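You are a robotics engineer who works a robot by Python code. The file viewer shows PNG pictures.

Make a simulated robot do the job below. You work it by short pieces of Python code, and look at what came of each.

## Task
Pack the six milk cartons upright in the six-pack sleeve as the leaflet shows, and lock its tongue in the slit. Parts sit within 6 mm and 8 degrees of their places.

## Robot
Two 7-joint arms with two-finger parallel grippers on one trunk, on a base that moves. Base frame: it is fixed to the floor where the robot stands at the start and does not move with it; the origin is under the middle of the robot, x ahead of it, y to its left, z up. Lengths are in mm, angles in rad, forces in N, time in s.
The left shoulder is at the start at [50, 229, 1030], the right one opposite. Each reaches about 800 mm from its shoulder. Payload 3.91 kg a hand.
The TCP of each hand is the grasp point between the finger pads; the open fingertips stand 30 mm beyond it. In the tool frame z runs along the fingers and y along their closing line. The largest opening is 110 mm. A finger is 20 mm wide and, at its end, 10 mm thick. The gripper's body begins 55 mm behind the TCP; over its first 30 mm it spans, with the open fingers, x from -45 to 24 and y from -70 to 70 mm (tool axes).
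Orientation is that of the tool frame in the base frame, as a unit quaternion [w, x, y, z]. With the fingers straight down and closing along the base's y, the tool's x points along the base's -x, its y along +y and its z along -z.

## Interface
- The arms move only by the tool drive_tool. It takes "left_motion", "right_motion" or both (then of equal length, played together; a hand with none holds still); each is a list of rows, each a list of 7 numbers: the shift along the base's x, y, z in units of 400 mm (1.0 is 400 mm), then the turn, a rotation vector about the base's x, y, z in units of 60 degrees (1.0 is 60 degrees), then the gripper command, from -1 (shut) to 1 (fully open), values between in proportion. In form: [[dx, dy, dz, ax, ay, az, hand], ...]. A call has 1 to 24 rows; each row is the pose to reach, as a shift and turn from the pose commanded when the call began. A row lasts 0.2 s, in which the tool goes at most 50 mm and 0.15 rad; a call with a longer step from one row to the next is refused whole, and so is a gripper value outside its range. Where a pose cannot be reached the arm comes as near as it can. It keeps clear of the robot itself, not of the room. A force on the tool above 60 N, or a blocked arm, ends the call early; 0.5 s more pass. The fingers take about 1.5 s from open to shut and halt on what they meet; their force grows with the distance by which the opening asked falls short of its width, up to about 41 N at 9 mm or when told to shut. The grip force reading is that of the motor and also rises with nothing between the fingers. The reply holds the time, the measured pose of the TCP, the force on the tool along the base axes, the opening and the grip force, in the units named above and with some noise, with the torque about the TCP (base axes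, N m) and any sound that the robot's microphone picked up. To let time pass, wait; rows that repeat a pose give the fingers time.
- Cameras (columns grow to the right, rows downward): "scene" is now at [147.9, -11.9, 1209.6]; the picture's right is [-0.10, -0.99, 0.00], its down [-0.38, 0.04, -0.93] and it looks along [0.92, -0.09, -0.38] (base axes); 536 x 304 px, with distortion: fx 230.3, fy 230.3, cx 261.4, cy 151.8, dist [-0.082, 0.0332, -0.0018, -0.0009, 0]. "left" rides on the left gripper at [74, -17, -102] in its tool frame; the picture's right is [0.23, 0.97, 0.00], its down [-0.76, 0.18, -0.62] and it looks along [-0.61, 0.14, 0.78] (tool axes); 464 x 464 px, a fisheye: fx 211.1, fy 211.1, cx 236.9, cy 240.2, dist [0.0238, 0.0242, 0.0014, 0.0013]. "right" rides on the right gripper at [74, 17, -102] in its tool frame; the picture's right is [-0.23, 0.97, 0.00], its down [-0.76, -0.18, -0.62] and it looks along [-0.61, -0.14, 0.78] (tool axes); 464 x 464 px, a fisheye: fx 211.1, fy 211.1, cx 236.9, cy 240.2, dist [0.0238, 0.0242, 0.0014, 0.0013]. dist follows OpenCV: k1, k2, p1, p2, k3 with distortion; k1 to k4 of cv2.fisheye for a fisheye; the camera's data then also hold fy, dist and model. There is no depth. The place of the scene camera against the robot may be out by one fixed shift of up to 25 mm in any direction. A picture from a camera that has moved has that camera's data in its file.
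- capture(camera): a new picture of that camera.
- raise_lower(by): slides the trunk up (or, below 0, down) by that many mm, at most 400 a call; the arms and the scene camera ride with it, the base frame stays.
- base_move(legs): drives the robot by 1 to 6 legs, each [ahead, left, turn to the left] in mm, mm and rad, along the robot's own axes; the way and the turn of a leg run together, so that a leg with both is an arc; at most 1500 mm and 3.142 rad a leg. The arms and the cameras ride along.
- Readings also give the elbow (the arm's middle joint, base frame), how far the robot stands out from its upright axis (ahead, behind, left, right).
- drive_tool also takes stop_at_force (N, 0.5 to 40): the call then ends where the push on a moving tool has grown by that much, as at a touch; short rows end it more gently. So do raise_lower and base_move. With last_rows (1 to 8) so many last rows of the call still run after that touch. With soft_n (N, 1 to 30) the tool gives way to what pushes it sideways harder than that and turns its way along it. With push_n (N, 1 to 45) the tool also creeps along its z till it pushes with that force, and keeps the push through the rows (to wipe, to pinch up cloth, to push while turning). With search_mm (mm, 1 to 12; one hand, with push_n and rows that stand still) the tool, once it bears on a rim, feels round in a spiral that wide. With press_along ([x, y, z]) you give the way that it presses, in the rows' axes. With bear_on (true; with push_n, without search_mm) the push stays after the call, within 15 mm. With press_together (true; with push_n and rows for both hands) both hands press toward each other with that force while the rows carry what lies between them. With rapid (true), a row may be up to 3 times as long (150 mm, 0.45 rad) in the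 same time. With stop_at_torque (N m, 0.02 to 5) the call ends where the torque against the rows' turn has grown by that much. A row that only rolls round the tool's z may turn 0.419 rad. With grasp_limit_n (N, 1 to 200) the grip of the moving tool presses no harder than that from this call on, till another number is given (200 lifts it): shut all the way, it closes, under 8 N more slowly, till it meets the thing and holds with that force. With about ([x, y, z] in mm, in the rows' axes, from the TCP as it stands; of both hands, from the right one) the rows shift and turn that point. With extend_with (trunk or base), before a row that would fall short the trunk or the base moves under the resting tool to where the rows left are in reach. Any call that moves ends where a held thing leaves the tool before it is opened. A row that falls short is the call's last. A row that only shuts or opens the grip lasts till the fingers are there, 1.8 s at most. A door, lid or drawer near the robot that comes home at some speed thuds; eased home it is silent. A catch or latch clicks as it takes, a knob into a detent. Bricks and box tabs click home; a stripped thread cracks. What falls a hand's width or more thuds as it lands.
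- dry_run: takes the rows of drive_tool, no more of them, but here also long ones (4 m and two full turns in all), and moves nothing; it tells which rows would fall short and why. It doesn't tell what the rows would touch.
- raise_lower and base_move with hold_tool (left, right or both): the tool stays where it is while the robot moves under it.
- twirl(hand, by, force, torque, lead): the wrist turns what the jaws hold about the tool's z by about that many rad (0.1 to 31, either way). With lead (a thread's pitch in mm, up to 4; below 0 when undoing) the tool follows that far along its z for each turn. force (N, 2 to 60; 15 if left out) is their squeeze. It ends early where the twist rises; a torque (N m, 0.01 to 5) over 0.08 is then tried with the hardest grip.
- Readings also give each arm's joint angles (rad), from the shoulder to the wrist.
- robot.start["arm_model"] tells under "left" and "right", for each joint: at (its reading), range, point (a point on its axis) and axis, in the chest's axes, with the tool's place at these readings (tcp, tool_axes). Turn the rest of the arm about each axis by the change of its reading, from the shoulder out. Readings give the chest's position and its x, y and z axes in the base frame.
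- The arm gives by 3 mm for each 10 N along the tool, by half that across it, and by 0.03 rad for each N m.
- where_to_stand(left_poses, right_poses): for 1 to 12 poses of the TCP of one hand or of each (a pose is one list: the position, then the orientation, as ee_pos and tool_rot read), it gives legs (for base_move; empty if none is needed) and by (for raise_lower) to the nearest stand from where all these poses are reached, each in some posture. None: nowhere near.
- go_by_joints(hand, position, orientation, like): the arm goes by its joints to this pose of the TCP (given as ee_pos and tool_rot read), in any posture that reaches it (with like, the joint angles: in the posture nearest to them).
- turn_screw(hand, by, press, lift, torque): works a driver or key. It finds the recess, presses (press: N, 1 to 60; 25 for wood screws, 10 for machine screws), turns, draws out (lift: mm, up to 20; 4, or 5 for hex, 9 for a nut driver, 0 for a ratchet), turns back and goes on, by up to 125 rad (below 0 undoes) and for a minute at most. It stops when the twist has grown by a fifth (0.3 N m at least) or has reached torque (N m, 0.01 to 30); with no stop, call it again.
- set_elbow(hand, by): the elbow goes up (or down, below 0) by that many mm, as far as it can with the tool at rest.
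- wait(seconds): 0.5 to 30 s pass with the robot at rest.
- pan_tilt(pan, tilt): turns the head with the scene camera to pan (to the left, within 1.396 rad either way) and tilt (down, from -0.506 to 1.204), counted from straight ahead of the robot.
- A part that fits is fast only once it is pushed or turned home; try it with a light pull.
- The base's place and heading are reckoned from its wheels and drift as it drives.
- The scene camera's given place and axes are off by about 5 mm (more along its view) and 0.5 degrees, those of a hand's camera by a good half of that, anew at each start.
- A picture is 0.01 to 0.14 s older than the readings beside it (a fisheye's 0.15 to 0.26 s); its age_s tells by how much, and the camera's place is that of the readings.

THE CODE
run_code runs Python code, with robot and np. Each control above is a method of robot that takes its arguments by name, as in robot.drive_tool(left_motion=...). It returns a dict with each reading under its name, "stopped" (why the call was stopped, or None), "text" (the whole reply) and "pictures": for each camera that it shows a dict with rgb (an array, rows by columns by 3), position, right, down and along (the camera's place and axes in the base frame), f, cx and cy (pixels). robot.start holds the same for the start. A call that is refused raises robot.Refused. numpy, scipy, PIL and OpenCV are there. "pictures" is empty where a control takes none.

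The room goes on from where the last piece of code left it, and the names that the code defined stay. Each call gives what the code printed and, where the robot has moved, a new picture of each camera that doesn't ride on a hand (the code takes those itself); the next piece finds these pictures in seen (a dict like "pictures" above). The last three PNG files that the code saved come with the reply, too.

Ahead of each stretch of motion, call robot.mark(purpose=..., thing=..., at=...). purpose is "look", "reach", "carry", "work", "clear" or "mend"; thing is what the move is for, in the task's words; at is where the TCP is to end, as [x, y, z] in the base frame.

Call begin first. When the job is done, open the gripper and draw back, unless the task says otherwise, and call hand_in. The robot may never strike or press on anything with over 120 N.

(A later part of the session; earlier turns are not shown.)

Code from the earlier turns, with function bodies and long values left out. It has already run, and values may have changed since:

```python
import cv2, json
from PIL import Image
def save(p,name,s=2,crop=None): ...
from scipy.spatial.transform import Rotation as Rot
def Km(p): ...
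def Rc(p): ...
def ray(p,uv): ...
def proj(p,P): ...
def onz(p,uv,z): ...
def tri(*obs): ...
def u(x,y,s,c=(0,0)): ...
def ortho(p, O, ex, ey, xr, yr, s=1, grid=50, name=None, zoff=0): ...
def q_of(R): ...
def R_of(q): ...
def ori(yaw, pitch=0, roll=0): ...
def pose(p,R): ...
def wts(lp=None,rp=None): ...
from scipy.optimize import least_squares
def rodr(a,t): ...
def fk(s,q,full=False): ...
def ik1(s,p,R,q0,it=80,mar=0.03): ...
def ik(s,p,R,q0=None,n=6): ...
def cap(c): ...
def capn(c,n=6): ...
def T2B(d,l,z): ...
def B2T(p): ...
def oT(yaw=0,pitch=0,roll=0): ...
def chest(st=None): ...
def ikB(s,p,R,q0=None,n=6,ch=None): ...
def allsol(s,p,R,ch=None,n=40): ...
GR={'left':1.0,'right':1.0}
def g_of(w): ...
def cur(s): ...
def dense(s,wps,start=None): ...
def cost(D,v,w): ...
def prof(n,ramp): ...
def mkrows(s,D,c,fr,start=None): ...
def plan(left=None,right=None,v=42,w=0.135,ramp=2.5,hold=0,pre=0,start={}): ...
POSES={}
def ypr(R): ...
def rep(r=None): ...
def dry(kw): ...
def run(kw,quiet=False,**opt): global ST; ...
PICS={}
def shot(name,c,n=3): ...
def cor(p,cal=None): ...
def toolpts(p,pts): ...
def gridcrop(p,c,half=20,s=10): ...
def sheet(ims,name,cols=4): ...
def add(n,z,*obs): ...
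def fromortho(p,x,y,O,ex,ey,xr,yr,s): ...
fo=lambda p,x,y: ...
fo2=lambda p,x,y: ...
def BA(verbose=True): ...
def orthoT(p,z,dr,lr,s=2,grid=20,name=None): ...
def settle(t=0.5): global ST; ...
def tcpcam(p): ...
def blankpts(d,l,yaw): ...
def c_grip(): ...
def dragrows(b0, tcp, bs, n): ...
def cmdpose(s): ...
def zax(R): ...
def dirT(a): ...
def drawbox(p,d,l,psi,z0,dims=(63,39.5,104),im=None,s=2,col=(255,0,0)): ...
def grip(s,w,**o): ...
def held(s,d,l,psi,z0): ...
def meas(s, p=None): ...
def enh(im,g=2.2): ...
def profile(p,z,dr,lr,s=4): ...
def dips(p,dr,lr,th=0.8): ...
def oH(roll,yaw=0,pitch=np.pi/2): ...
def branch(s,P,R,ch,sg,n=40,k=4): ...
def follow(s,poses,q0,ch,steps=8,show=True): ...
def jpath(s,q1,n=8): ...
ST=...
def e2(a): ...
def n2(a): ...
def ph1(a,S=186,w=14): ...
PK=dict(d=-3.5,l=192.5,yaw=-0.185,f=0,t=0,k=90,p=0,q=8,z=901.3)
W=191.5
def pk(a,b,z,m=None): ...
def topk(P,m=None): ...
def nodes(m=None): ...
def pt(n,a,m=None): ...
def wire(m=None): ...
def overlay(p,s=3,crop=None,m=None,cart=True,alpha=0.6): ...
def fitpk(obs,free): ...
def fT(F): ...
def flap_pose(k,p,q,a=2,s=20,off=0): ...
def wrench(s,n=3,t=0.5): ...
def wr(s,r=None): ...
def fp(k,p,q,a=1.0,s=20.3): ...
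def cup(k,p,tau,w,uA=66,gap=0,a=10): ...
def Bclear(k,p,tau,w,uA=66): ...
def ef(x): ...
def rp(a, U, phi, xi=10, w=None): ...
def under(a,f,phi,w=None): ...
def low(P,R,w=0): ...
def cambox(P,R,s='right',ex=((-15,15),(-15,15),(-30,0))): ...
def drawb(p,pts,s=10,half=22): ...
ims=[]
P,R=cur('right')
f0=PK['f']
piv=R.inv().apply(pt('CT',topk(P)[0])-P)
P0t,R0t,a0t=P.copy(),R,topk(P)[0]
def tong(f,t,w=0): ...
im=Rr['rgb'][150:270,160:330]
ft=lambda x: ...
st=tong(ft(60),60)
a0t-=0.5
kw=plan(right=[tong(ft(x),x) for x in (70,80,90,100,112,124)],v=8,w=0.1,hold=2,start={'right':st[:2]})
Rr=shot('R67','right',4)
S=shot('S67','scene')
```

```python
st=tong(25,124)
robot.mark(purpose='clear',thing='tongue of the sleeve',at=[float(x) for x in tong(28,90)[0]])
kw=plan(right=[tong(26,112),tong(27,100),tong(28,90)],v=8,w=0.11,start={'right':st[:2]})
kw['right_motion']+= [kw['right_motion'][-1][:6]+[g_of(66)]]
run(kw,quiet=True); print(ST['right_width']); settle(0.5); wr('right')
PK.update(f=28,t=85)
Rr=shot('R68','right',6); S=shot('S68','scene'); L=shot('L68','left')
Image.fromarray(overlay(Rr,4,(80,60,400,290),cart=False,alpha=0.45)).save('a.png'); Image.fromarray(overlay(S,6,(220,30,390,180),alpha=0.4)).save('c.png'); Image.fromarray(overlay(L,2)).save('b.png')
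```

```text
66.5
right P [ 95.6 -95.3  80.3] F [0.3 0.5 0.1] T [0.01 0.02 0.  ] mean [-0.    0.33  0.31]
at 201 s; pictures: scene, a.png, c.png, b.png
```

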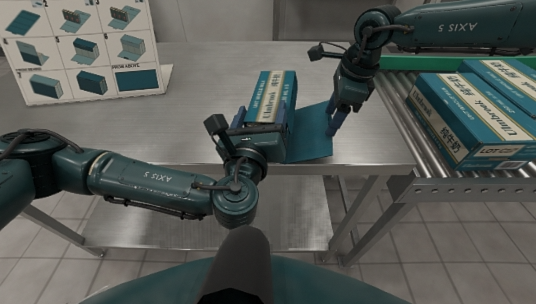

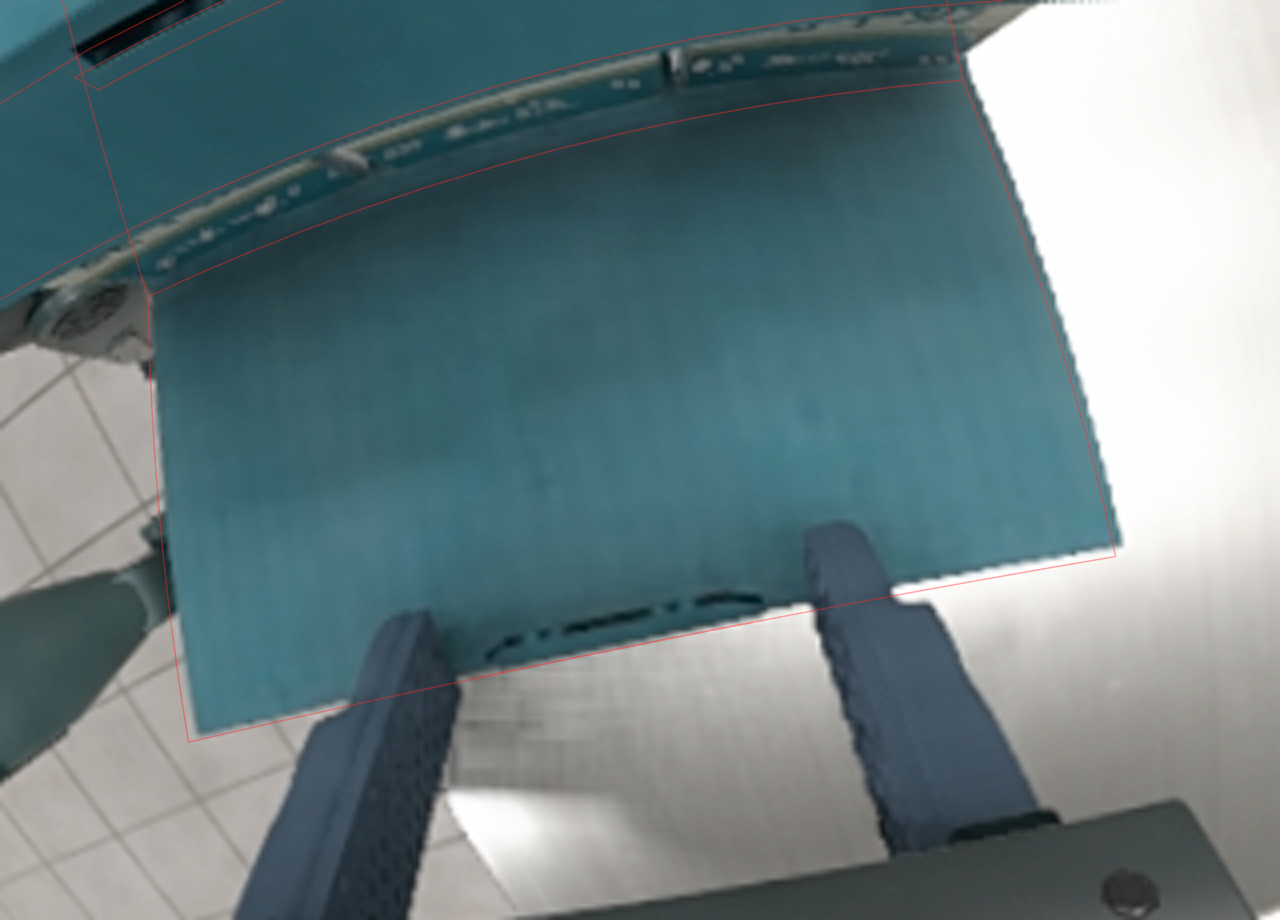

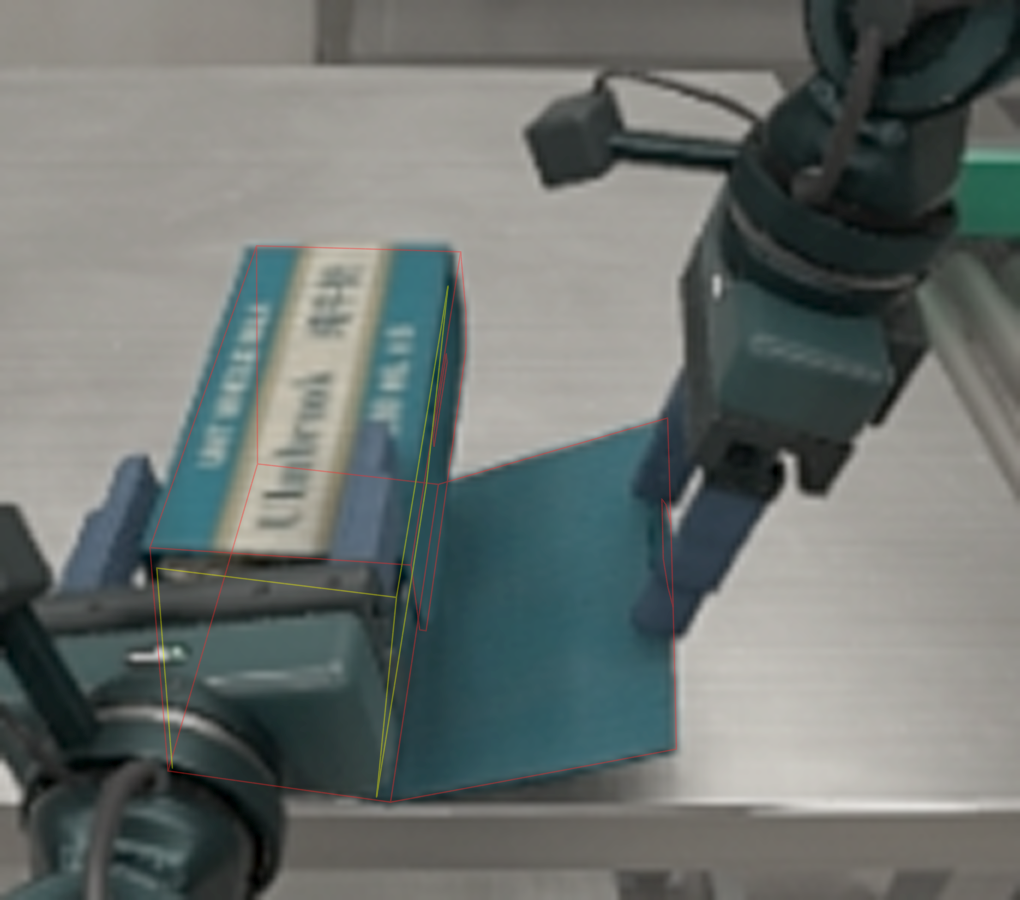

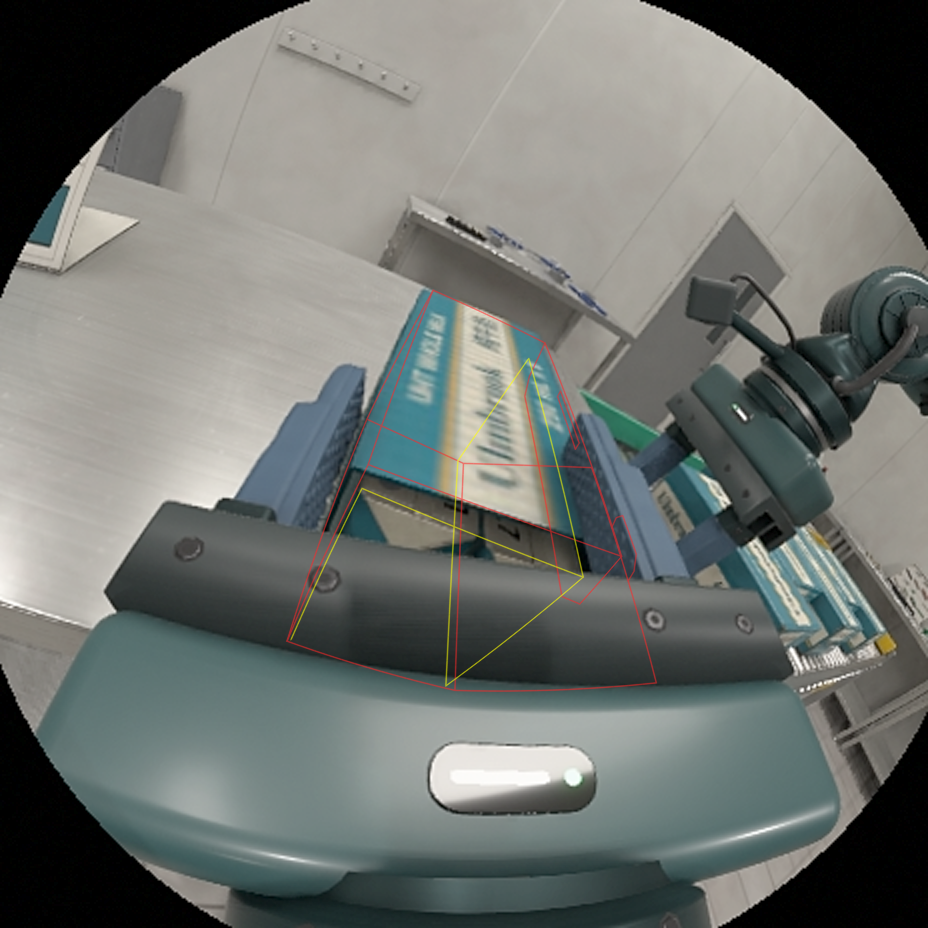

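```python
c=(80,60)
obs=[(Rr,'CT',0,u(198,734,4,c)),(Rr,'CT',W,u(1123,546,4,c)),(S,'CT',0,u(675,752,6,(220,30))),(S,'CT',W,u(667,420,6,(220,30))),(Rr,'C0',0,u(151,296,4,c)),(Rr,'C0',W,u(972,78,4,c)),(S,'C0',0,u(388,802,6,(220,30))),
     (Rr,'T2',80.5,u(525,636,4,c)),(Rr,'T2',111,u(718,597,4,c))]
fitpk(obs,['d','l','yaw','f','t'])
im=Rr['rgb'][190:250,180:300]; Image.fromarray(np.vstack([cv2.resize(im,None,fx=10,fy=10,interpolation=cv2.INTER_CUBIC),overlay(Rr,10,(180,190,300,250),cart=False)])).save('b.png')
Image.fromarray(overlay(Rr,2,cart=False)).save('a.png')
```

```text
{'d': -1.064, 'l': 192.432, 'yaw': -0.18, 'f': 27.174, 't': 99.502, 'k': 90, 'p': 86, 'q': 83.635, 'z': 901.3} 
res [ 0.9  0.9  0.4  0.7  0.1 -1.1 -0.3 -0.7  1.  -1.2 -0.2 -1.2  0.3 -0.9  0.5  0.1 -2.3  0.3]
at 201 s; pictures: b.png, a.png
```

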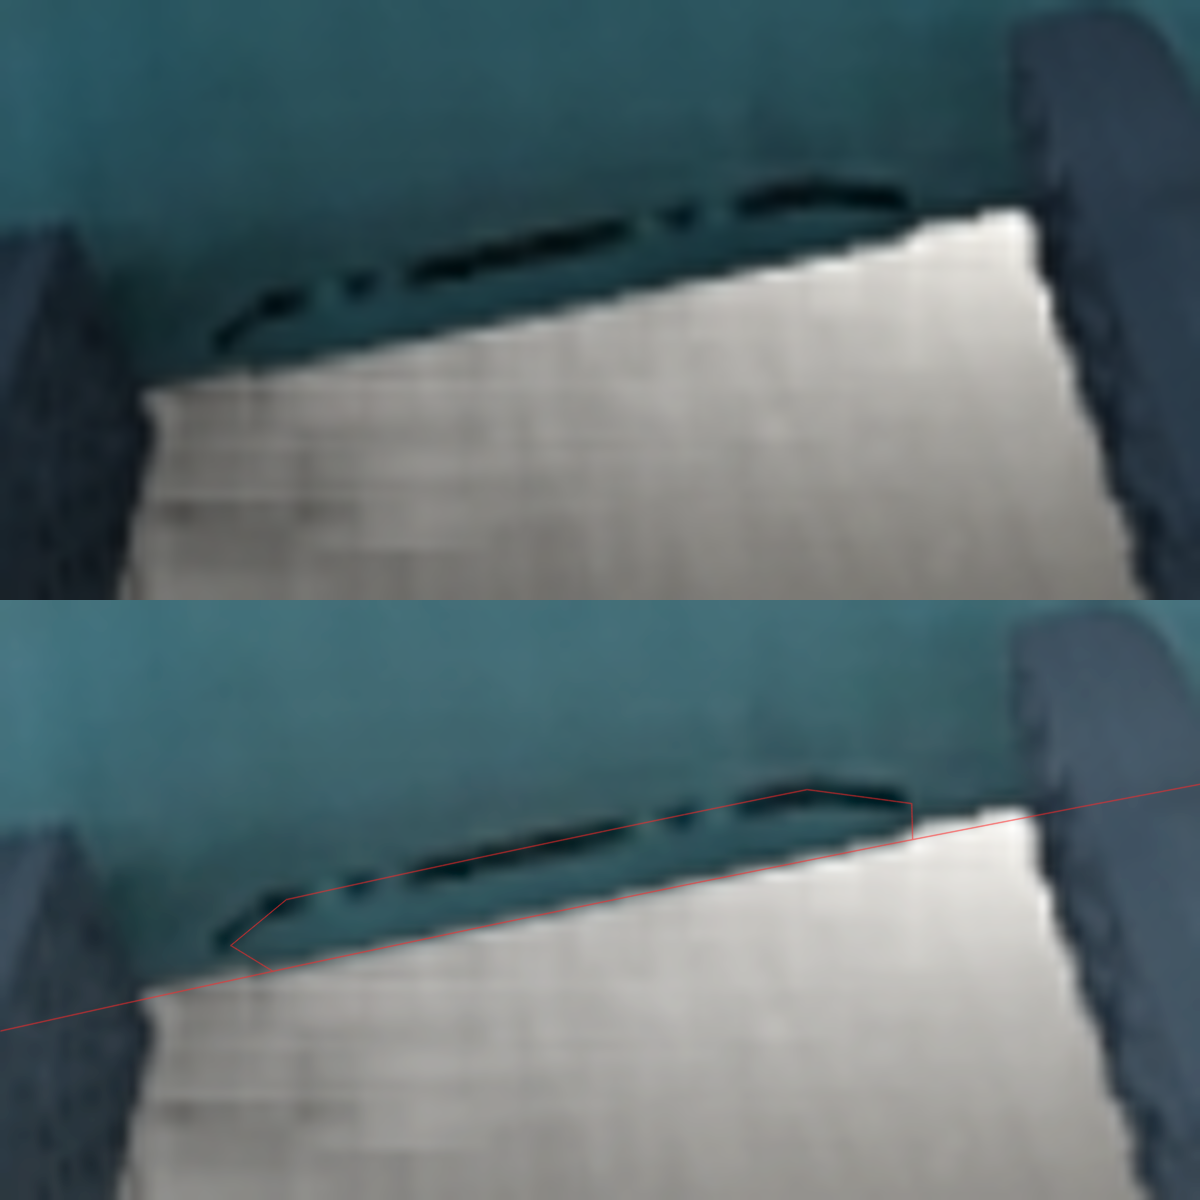

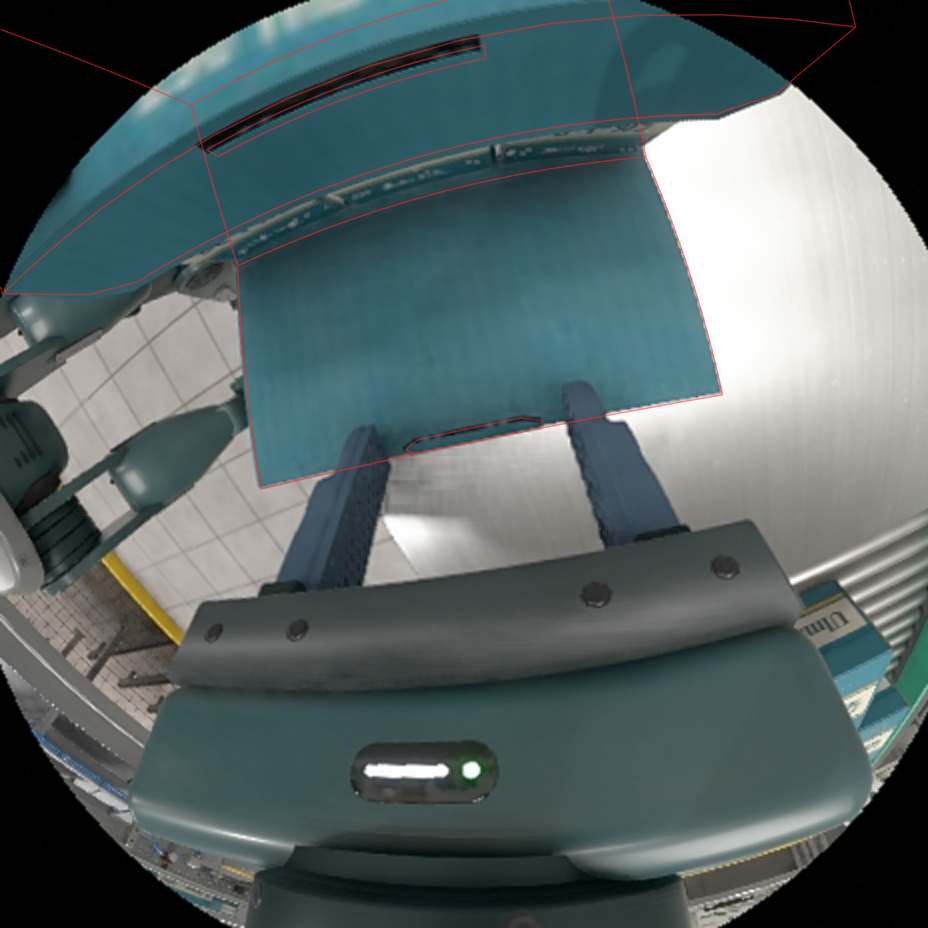

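```python
# slit and top edge from the right camera's stored views (same state of the top)
def bz_ray(p,uv):
    c=cor(p); o=topk(c['position']); d=topk(c['position']+ray(c,uv))-o; return o,d
def at_b(p,uv,b):
    o,d=bz_ray(p,uv); return (o+d*(b-o[1])/d[1]).round(1)
R63,R64,R68=PICS['R63'],PICS['R64'],PICS['R68']
for nm,p,uv in (('63 slit L top',R63,u(429,236,5,(100,70))),('63 slit L bot',R63,u(434,252,5,(100,70))),('63 slit R top',R63,u(732,155,5,(100,70))),('63 slit R bot',R63,u(735,171,5,(100,70))),('63 C3 far',R63,u(1135,76,5,(100,70))),('63 C3 near',R63,u(86,343,5,(100,70))),
   ('64 slit R top',R64,u(744,73,5,(100,110))),('64 slit R bot',R64,u(747,93,5,(100,110))),('68 slit R top',R68,u(480,35,2)),('68 slit R bot',R68,u(483,50,2)),('68 slit L top',R68,u(75,48,4,(80,60))),('68 slit L bot',R68,u(97,68,4,(80,60)))):
    print(nm,at_b(p,uv,1.0),at_b(p,uv,3.0))
P,R=cur('left')
for x in (-10,-11.7): print('A',topk(P+R.apply([x,36.5,0])).round(1),'B',topk(P+R.apply([x,-36.5,0])).round(1))
Lp=PICS['L68']; Image.fromarray(overlay(Lp,7,(130,135,330,300),cart=False,alpha=0.4)).save('b.png')
```

```text
63 slit L top [ 69.1   1.  117.2] [ 68.6   3.  116.8]
63 slit L bot [ 68.9   1.  114.2] [ 68.4   3.  113.8]
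63 slit R top [120.9   1.  117.4] [121.    3.  117.1]
63 slit R bot [120.8   1.  114.7] [120.9   3.  114.2]
63 C3 far [189.7   1.  121.1] [190.5   3.  120.7]
63 C3 near [  1.    1.  121.5] [ -0.3   3.  121.1]
64 slit R top [119.9   1.  119.2] [120.    3.  118.6]
64 slit R bot [119.7   1.  115.3] [119.7   3.  114.7]
68 slit R top [121.    1.  121.2] [121.4   3.  117.4]
68 slit R bot [121.4   1.  115.7] [121.8   3.  111.7]
68 slit L top [ 70.9   1.  121.2] [ 68.7   3.  117.4]
68 slit L bot [ 69.2   1.  115.5] [ 66.9   3.  111.4]
A [  9.   18.1 121.9] B [  9.2  88.1 101.1]
A [  9.   17.6 120.3] B [ 9.2 87.6 99.5]
at 201 s; pictures: b.png
```

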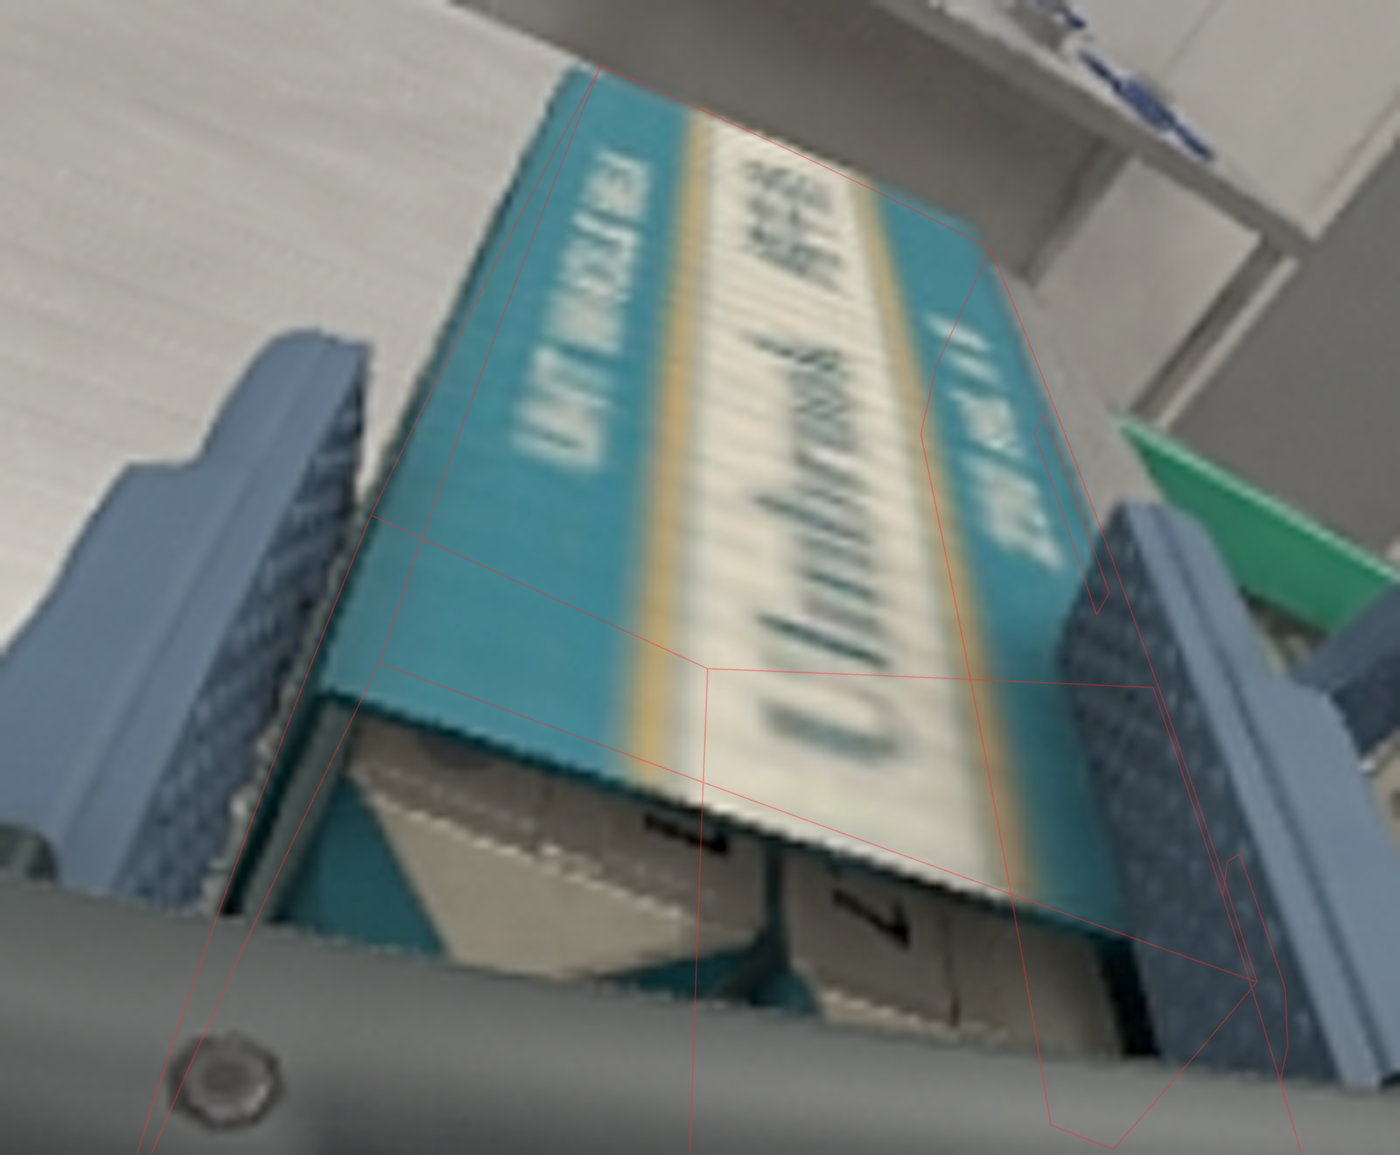

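```python
CT=108*ef(27.4)
w0=rp(93,CT+3*ef(79)+6*ef(169),79,w=66)
w1=rp(90,CT+2*ef(73)-3*ef(163),73,w=66)
wp=[w0,w1,under(76,25,62,66),under(64,33,54,66),under(60,45,42,66),under(60,58,27,66),under(60,68,16,66),under(60,74.5,10,66)]
PL,RL=cur('left'); dL=pk(0,-2,-6)-pk(0,0,0)
kw=plan(right=wp,v=10,w=0.1,hold=2)
n=len(kw['right_motion']); fr=np.clip((np.arange(1,n+1)-n*0.45)/(n*0.4),0,1)
kw['left_motion']=[[*map(float,dL*x/400),0,0,0,GR['left']] for x in fr]
dry(kw)
print([low(P,R,66) for P,R in POSES['right']])
def edge_in_tool(P,R,f): return R.inv().apply(pk(topk(P)[0],*(108*ef(f)))-P).round(1)[[0,2]].tolist()
print([edge_in_tool(P,R,27.4) for P,R in POSES['right'][:10]])
```

```text
dry 19 rows: every row is in reach
[np.float64(50.0), np.float64(50.8), np.float64(48.2), np.float64(40.8), np.float64(32.0), np.float64(23.9), np.float64(25.8), np.float64(33.2), np.float64(41.6), np.float64(49.1), np.float64(53.8), np.float64(57.7), np.float64(61.1), np.float64(62.6), np.float64(56.6), np.float64(52.2), np.float64(50.3), np.float64(50.3), np.float64(50.3)]
[[-2.1, 31.1], [4.1, 33.0], [11.5, 33.3], [13.2, 28.0], [14.1, 20.0], [14.9, 12.6], [10.5, 13.5], [2.9, 17.9], [-8.0, 19.9], [-18.6, 19.0]]
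at 201 s; pictures: scene
```

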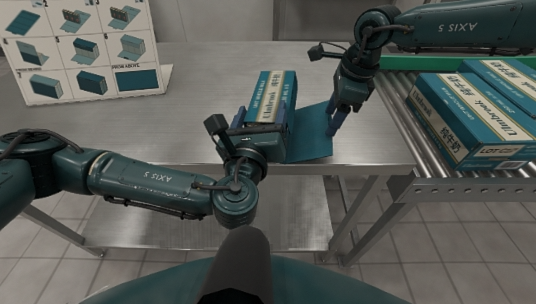

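```python
robot.mark(purpose='work',thing='front wall of the sleeve',at=[float(x) for x in under(60,90,10)[0]])
run(kw); settle(0.5); wr('right'); wr('left')
PK.update(f=75.3,p=90.5,k=89.7)
Rr=shot('R69','right',8); S=shot('S69','scene'); L=shot('L69','left')
Image.fromarray(overlay(Rr,5,(110,100,400,280),cart=False,alpha=0.45)).save('a.png'); Image.fromarray(overlay(S,6,(220,50,390,180),alpha=0.4)).save('c.png')
im=Rr['rgb'][140:220,200:340]; Image.fromarray(cv2.resize((255*(im/255.)**0.7).astype(np.uint8),None,fx=10,fy=10,interpolation=cv2.INTER_CUBIC)).save('b.png')
```

```text
left T [  17.4  245.8 1016.6] z [ 0.983 -0.181 -0.003] y [-0.173 -0.943  0.284] F [0.3 0.7 1. ] w 73.0 gf 0.5 q [ 1.13  0.38 -1.76  2.06 -0.53 -1.57 -1.18] elb [-134.  576. 1059.]
right T [ 47.5 125.4 987.1] z [ 0.177  0.969 -0.173] y [ 0.984 -0.18  -0.001] F [-0.1 -1.1  0.2] w 66.4 gf 0.1 q [ 1.04  0.94 -1.36  1.6  -0.33  0.73 -1.7 ] elb [-230. -224. 1089.]
>> left joints allow a turn about the tool's z of: [2.793, -4.189]
>> right joints allow a turn about the tool's z of: [5.411, -1.745]
t 204.6 chest [74.7, 238.4, 1187.3]
right P [ 59.6 -57.3  85.7] F [ 0.6 -0.1  0.6] T [ 0.    0.   -0.02] mean [ 0.36 -1.08  0.44]
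left P [  8.6  55.8 115.3] F [ 0.8 -0.9  0.6] T [-0.02 -0.02 -0.03] mean [-0.04  0.13  0.9 ]
at 205 s; pictures: scene, a.png, c.png, b.png
```

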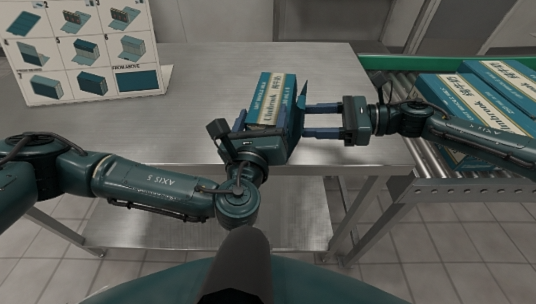

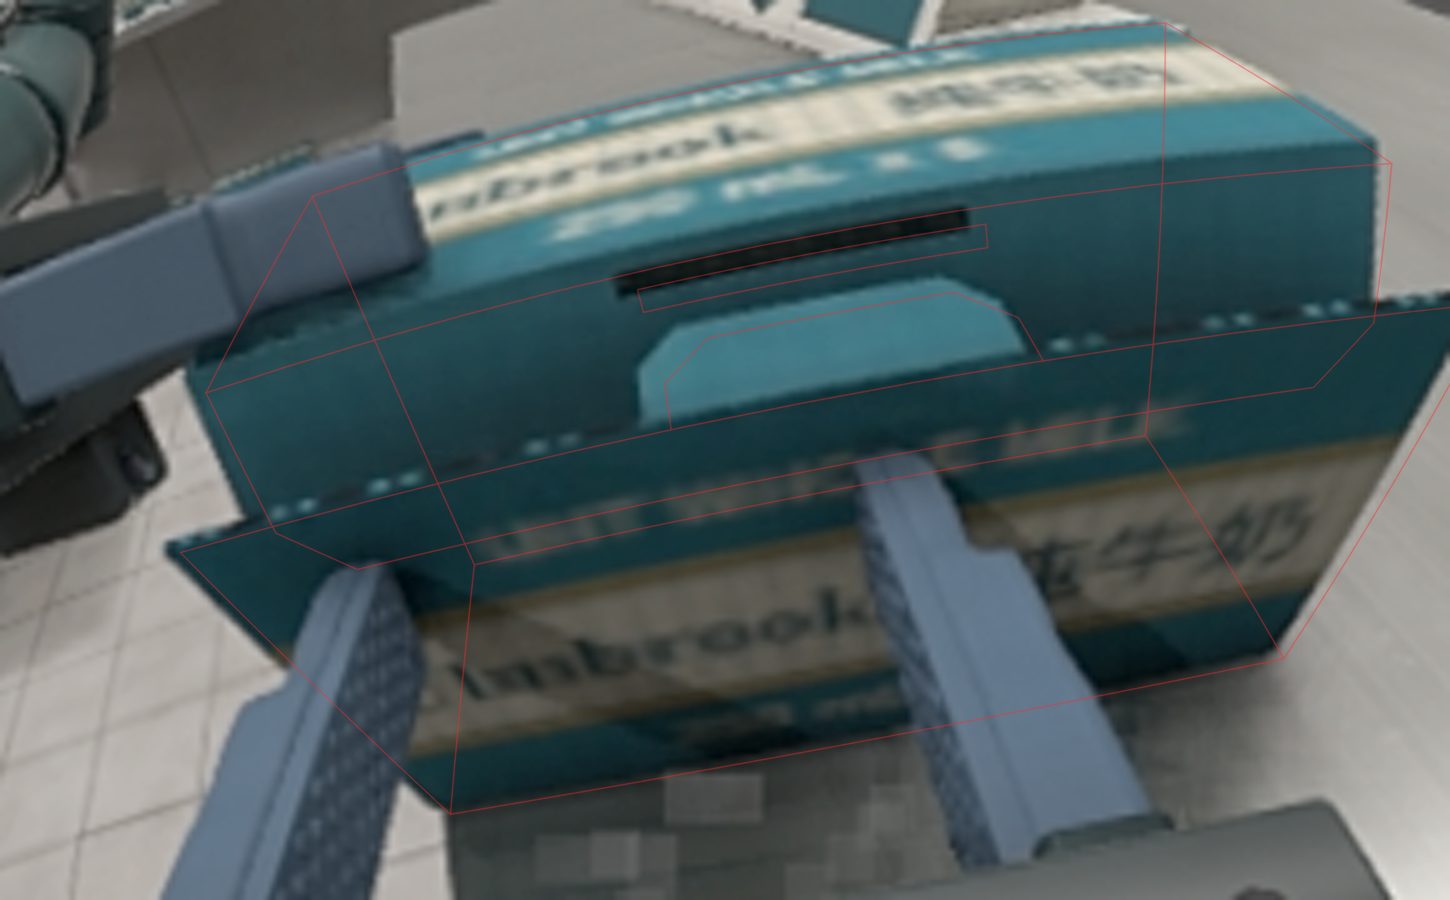

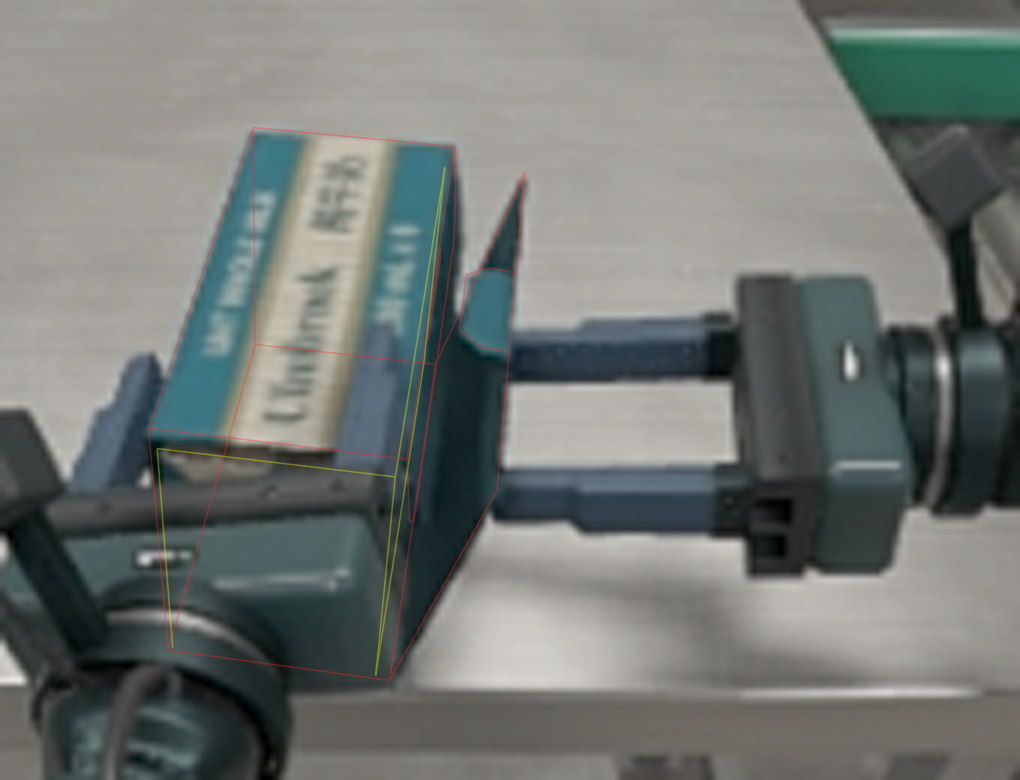

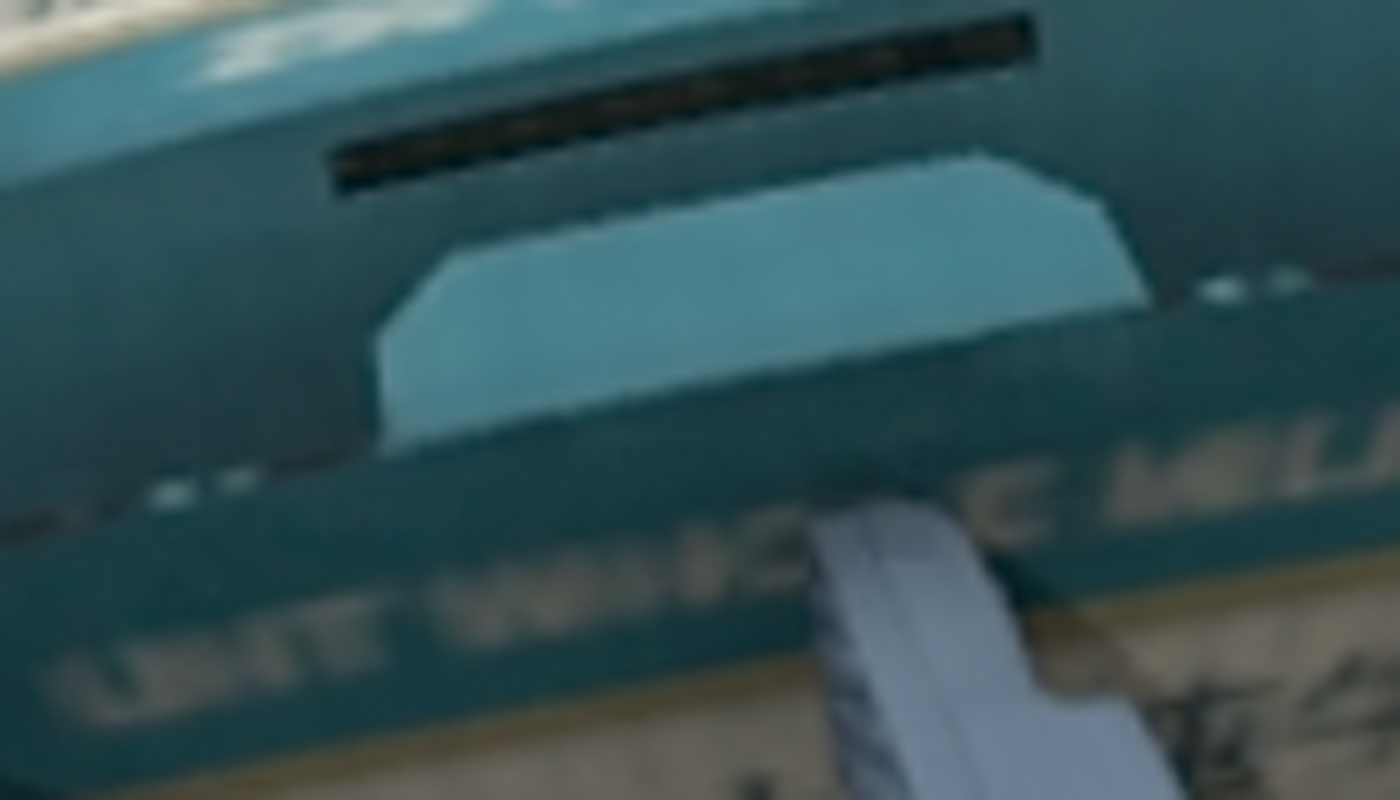

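```python
Image.fromarray(overlay(Rr,3,(100,80,440,300),cart=False,alpha=0.3)).save('a.png')
c=(200,140); c5=(110,100)
def meas_ins(Rr,ob,x0=None,show=True):
    cam=cor(Rr)
    def pts(x):
        da,db,dz,f,t,b3,z3,s1,s2,tw=x; CT=108*ef(f); up=ef(f+t-90)*0.7; out={}
        T1=CT+10*ef(f+t)+up; T2=CT+18.5*ef(f+t)+up; CTu=CT+0.7*ef(f)-0.7*ef(f+90); fl=e2(np.radians(264))
        C3=np.array([b3,z3]); am=W/2
        L={'rootL':(am-tw/2,CTu),'rootR':(am+tw/2,CTu),'shL':(am-tw/2,T1),'shR':(am+tw/2,T1),'tipL':(am-tw/2+8.3,T2),'tipR':(am+tw/2-8.3,T2),
           'wallL':(0,CT),'wallR':(W,CT),'c0L':(0,np.array([-0.7,-0.5])),'c0R':(W,np.array([-0.7,-0.5])),'c3L':(0,C3),'c3R':(W,C3),
           'sTL':(am-26,C3+s1*fl),'sTR':(am+26,C3+s1*fl),'sBL':(am-26,C3+s2*fl),'sBR':(am+26,C3+s2*fl)}
        return {k:pk(a+da,b[0]+db,b[1]+dz) for k,(a,b) in L.items()}
    def res(x):
        P=pts(x); return np.r_[np.ravel([proj(cam,P[k])-uv for k,uv in ob.items()]),x[:3]/3,(x[9]-49)/1.0]
    s=least_squares(res,x0 if x0 is not None else [0,0,0,75,98,1,113,3,7,49]); x=s.x
    cov=np.linalg.inv(s.jac.T@s.jac)*0.3**2
    print(dict(zip('da db dz f t b3 z3 s1 s2 tw'.split(),x.round(1)))); print('sd',np.sqrt(np.diag(cov)).round(1)); print('res',res(x).round(1))
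    da,db,dz,f,t,b3,z3,s1,s2,tw=x; tip=108*ef(f)+18.5*ef(f+t); fl=e2(np.radians(264))
    print('tip (mid-plane)',tip.round(1),'r %.1f'%np.linalg.norm(tip),'slit top',(np.array([b3,z3])+s1*fl).round(1),'bottom',(np.array([b3,z3])+s2*fl).round(1))
    return x
ob={'sTL':u(325,150,10,c),'sBL':u(338,200,10,c),'sTR':u(1033,12,10,c),'sBR':u(1038,67,10,c),'rootL':u(385,455,10,c),'rootR':u(1150,302,10,c),'shL':u(380,340,10,c),'shR':u(1103,207,10,c),'tipL':u(450,257,10,c),'tipR':u(985,153,10,c),
    'wallL':u(166,545,5,c5),'c3L':u(188,370,5,c5),'c3R':u(1378,140,5,c5),'c0R':u(1272,655,5,c5),'c0L':u(442,808,5,c5)}
x=meas_ins(Rr,ob)
```

```text
{'da': np.float64(-2.5), 'db': np.float64(2.1), 'dz': np.float64(0.7), 'f': np.float64(75.0), 't': np.float64(97.3), 'b3': np.float64(1.7), 'z3': np.float64(116.2), 's1': np.float64(3.8), 's2': np.float64(8.0), 'tw': np.float64(50.8)}
sd [0.1 0.3 0.2 0.2 0.7 0.4 0.3 0.2 0.2 0.2]
res [ 0.7 -0.3  0.7 -0.1 -0.3  0.1 -0.2 -0.1 -0.3 -0.4  1.1  0.2 -1.   0.6  0.6 -0.1  2.8 -1.  -2.8  0.3  0.1  0.2 -0.7  0.7 -0.3 -0.3 -0.2 -0.  -0.5  0.4 -0.8
  0.7  0.2  1.8]
tip (mid-plane) [ -9.6 106.8] r 107.2 slit top [  1.3 112.4] bottom [  0.8 108.3]
at 205 s; pictures: a.png
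```

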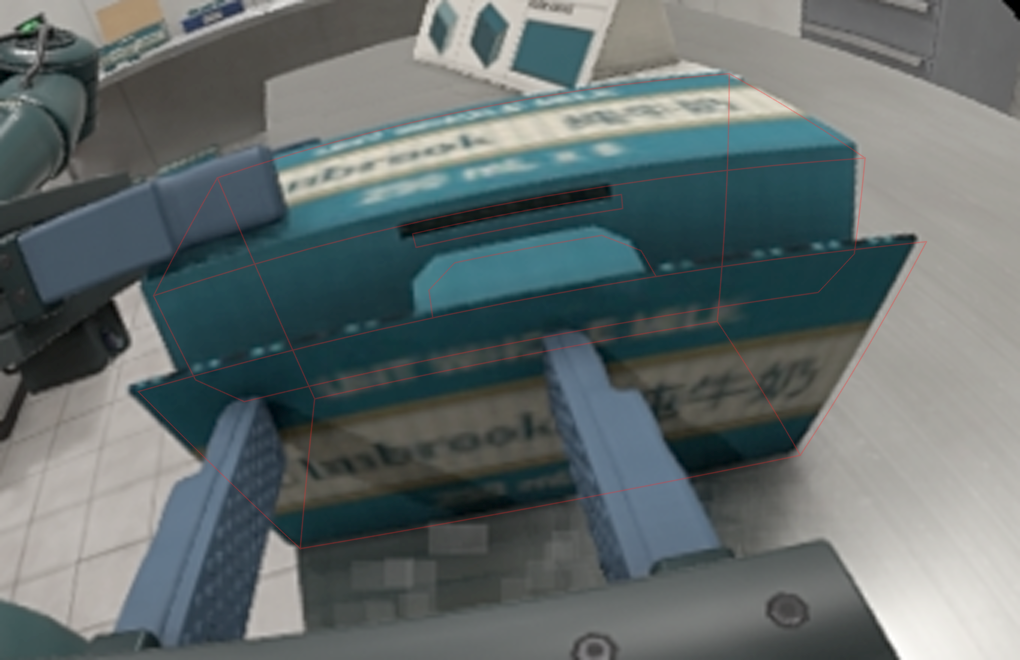

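```python
st=under(60,74.5,10,66)
kw=plan(right=[under(60,79,10,66)],v=3,w=0.1,hold=2,start={'right':st[:2]})
n=len(kw['right_motion']); fr=np.clip(np.arange(1,n+1)/(n-3),0,1); dL=pk(0,0,-2.4)-pk(0,0,0)
kw['left_motion']=[[*map(float,dL*x/400),0,0,0,GR['left']] for x in fr]
run(kw,quiet=True); print(n); settle(0.5); wr('right'); wr('left')
Rr=shot('R70','right',8); S=shot('S70','scene')
Image.fromarray(overlay(Rr,4,(100,90,440,290),cart=False,alpha=0.0)).save('a.png')
im=Rr['rgb'][140:220,200:340]; Image.fromarray(cv2.resize((255*(im/255.)**0.7).astype(np.uint8),None,fx=10,fy=10,interpolation=cv2.INTER_CUBIC)).save('b.png')
```

```text
7
right P [ 60.3 -49.7  86.9] F [ 0.4 -0.4 -0.2] T [-0.02 -0.    0.01] mean [-0.59 -1.23 -0.19]
left P [  7.6  54.9 112.6] F [0.4 0.4 1.2] T [-0.05 -0.05  0.02] mean [ 0.27 -0.2   2.31]
at 207 s; pictures: scene, a.png, b.png
```

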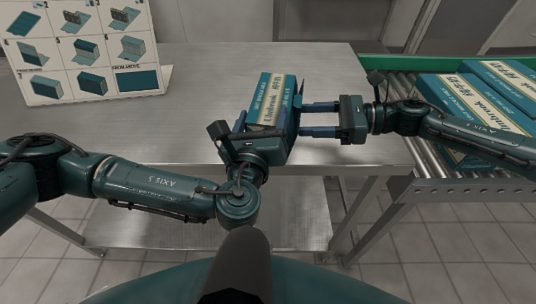

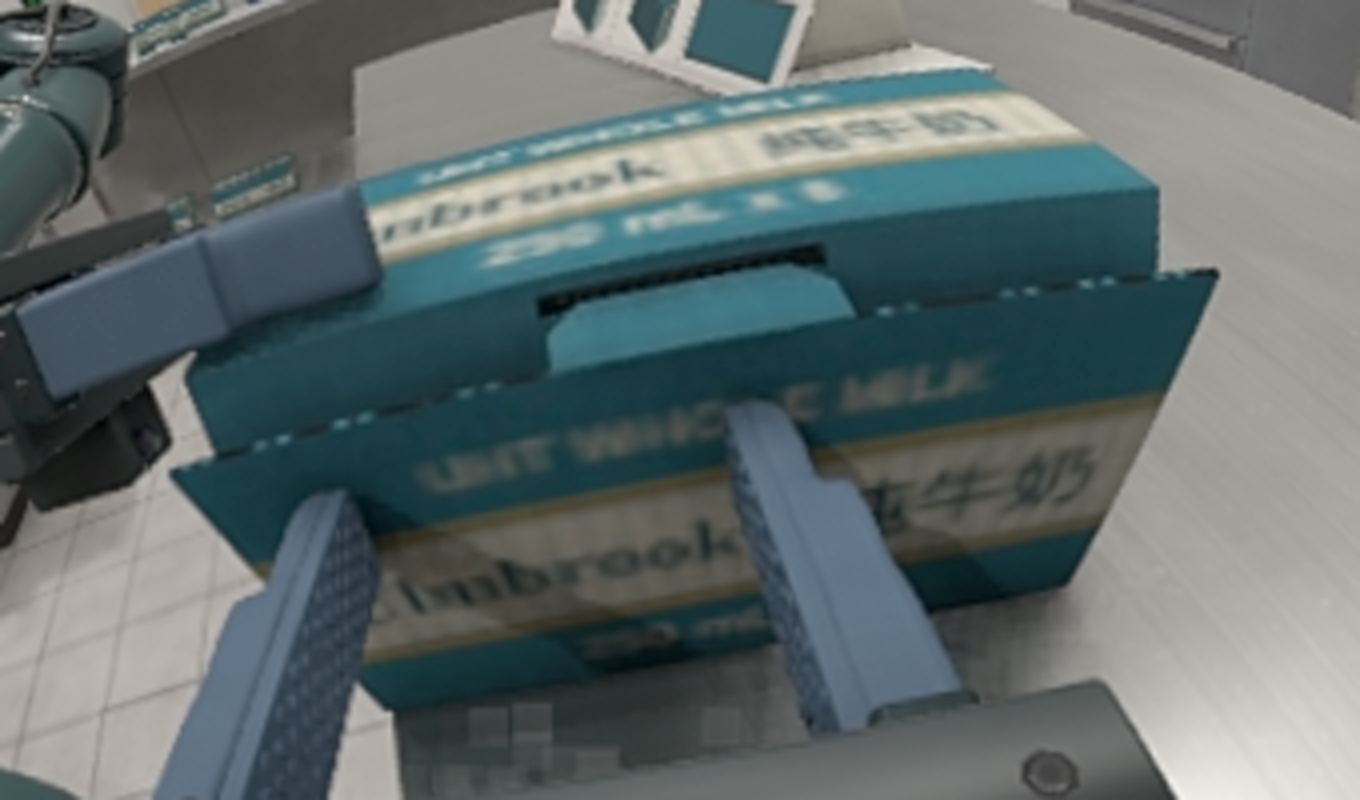

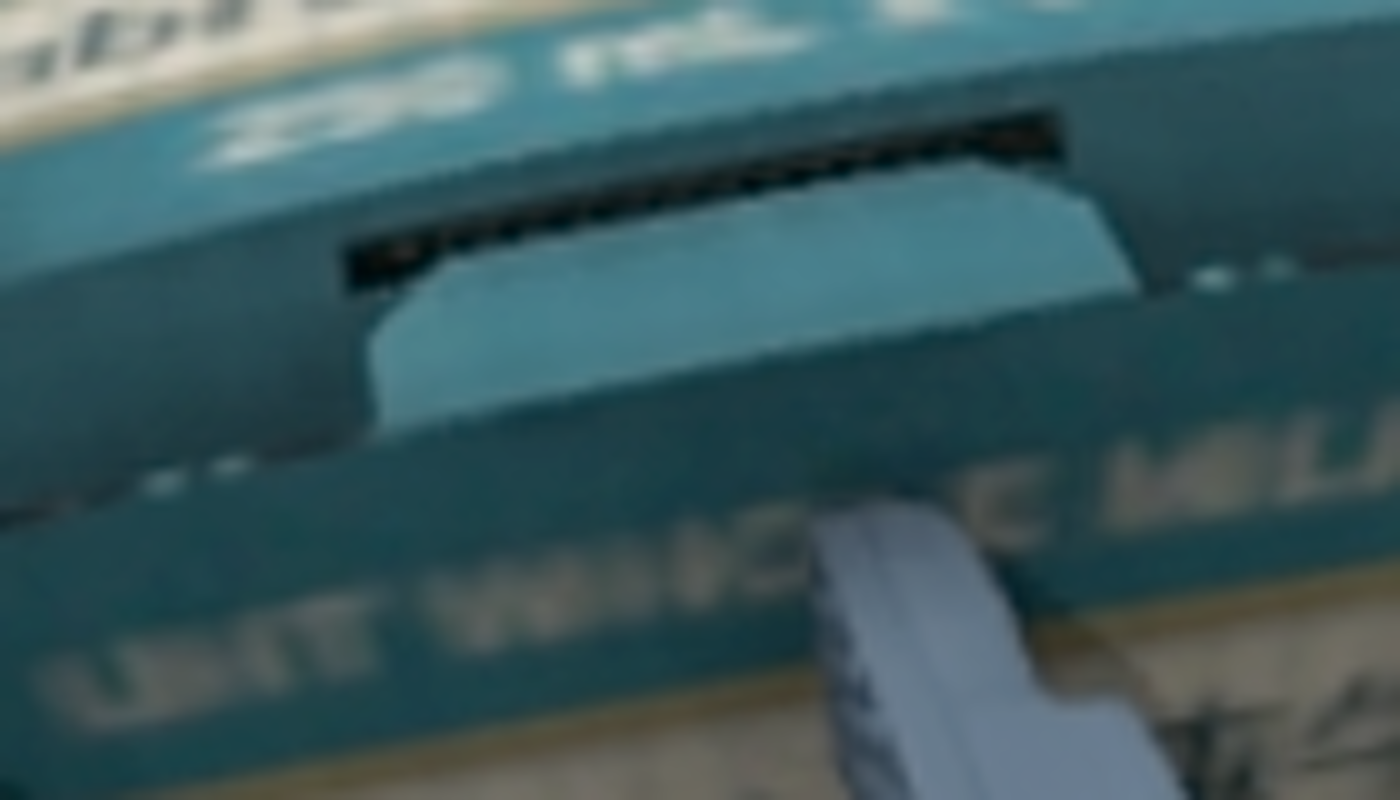

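```python
st=under(60,79,10,66)
kw=plan(right=[under(60,85,10,66),under(60,91,10,66)],v=2.2,w=0.1,hold=1,start={'right':st[:2]}); print(len(kw['right_motion']))
r=run(kw,stop_at_force=6); wr('right'); wr('left'); settle(0.5); wr('right'); wr('left')
Rr=shot('R71','right',8); S=shot('S71','scene'); L=shot('L71','left')
Image.fromarray(overlay(Rr,4,(100,90,440,290),cart=False,alpha=0.0)).save('a.png')
im=Rr['rgb'][140:220,200:340]; Image.fromarray(cv2.resize((255*(im/255.)**0.7).astype(np.uint8),None,fx=10,fy=10,interpolation=cv2.INTER_CUBIC)).save('b.png')
Image.fromarray(overlay(S,6,(220,50,390,180),alpha=0.0)).save('c.png')
```

```text
12
STOPPED: stopped in row 11 (right hand): the force on the tool changed by as much as was asked; the commanded pose now lies on the row's line, as far along as the tool got
left T [  16.2  245.  1013.8] z [ 0.983 -0.181 -0.003] y [-0.173 -0.943  0.284] F [-1.1  1.5  1.2] w 73.1 gf 0.6 q [ 1.13  0.38 -1.76  2.06 -0.53 -1.57 -1.18] elb [-132.  575. 1057.]
right T [ 52.5 147.  989.6] z [ 0.174  0.969 -0.174] y [ 0.984 -0.177 -0.002] F [-0.7 -1.   0. ] w 66.5 gf 0.0 q [ 1.08  0.9  -1.41  1.6  -0.32  0.67 -1.69] elb [-215. -212. 1092.]
>> right joints allow a turn about the tool's z of: [5.411, -1.745]
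>> heard: click
>> stopped in row 11 (right hand): the force on the tool changed by as much as was asked; the commanded pose now lies on the row's line, as far along as the tool got
t 209.8 chest [74.0, 240.3, 1184.5]
right P [ 60.8 -35.1  88.3] F [-0.5 -1.1  0. ] T [ 0.01 -0.   -0.01] mean None
left P [  7.5  54.8 112.5] F [-1.4  1.2  1.2] T [-0.03 -0.05  0.02] mean None
right P [ 60.8 -35.1  88.3] F [-0.2 -0.5  0.5] T [-0.01  0.01  0.02] mean [ 0.04 -1.02  0.27]
left P [  7.5  54.8 112.5] F [-0.2  0.5  1.1] T [-0.01 -0.03  0.01] mean [0.15 0.44 1.5 ]
at 210 s; pictures: scene, a.png, b.png, c.png
```

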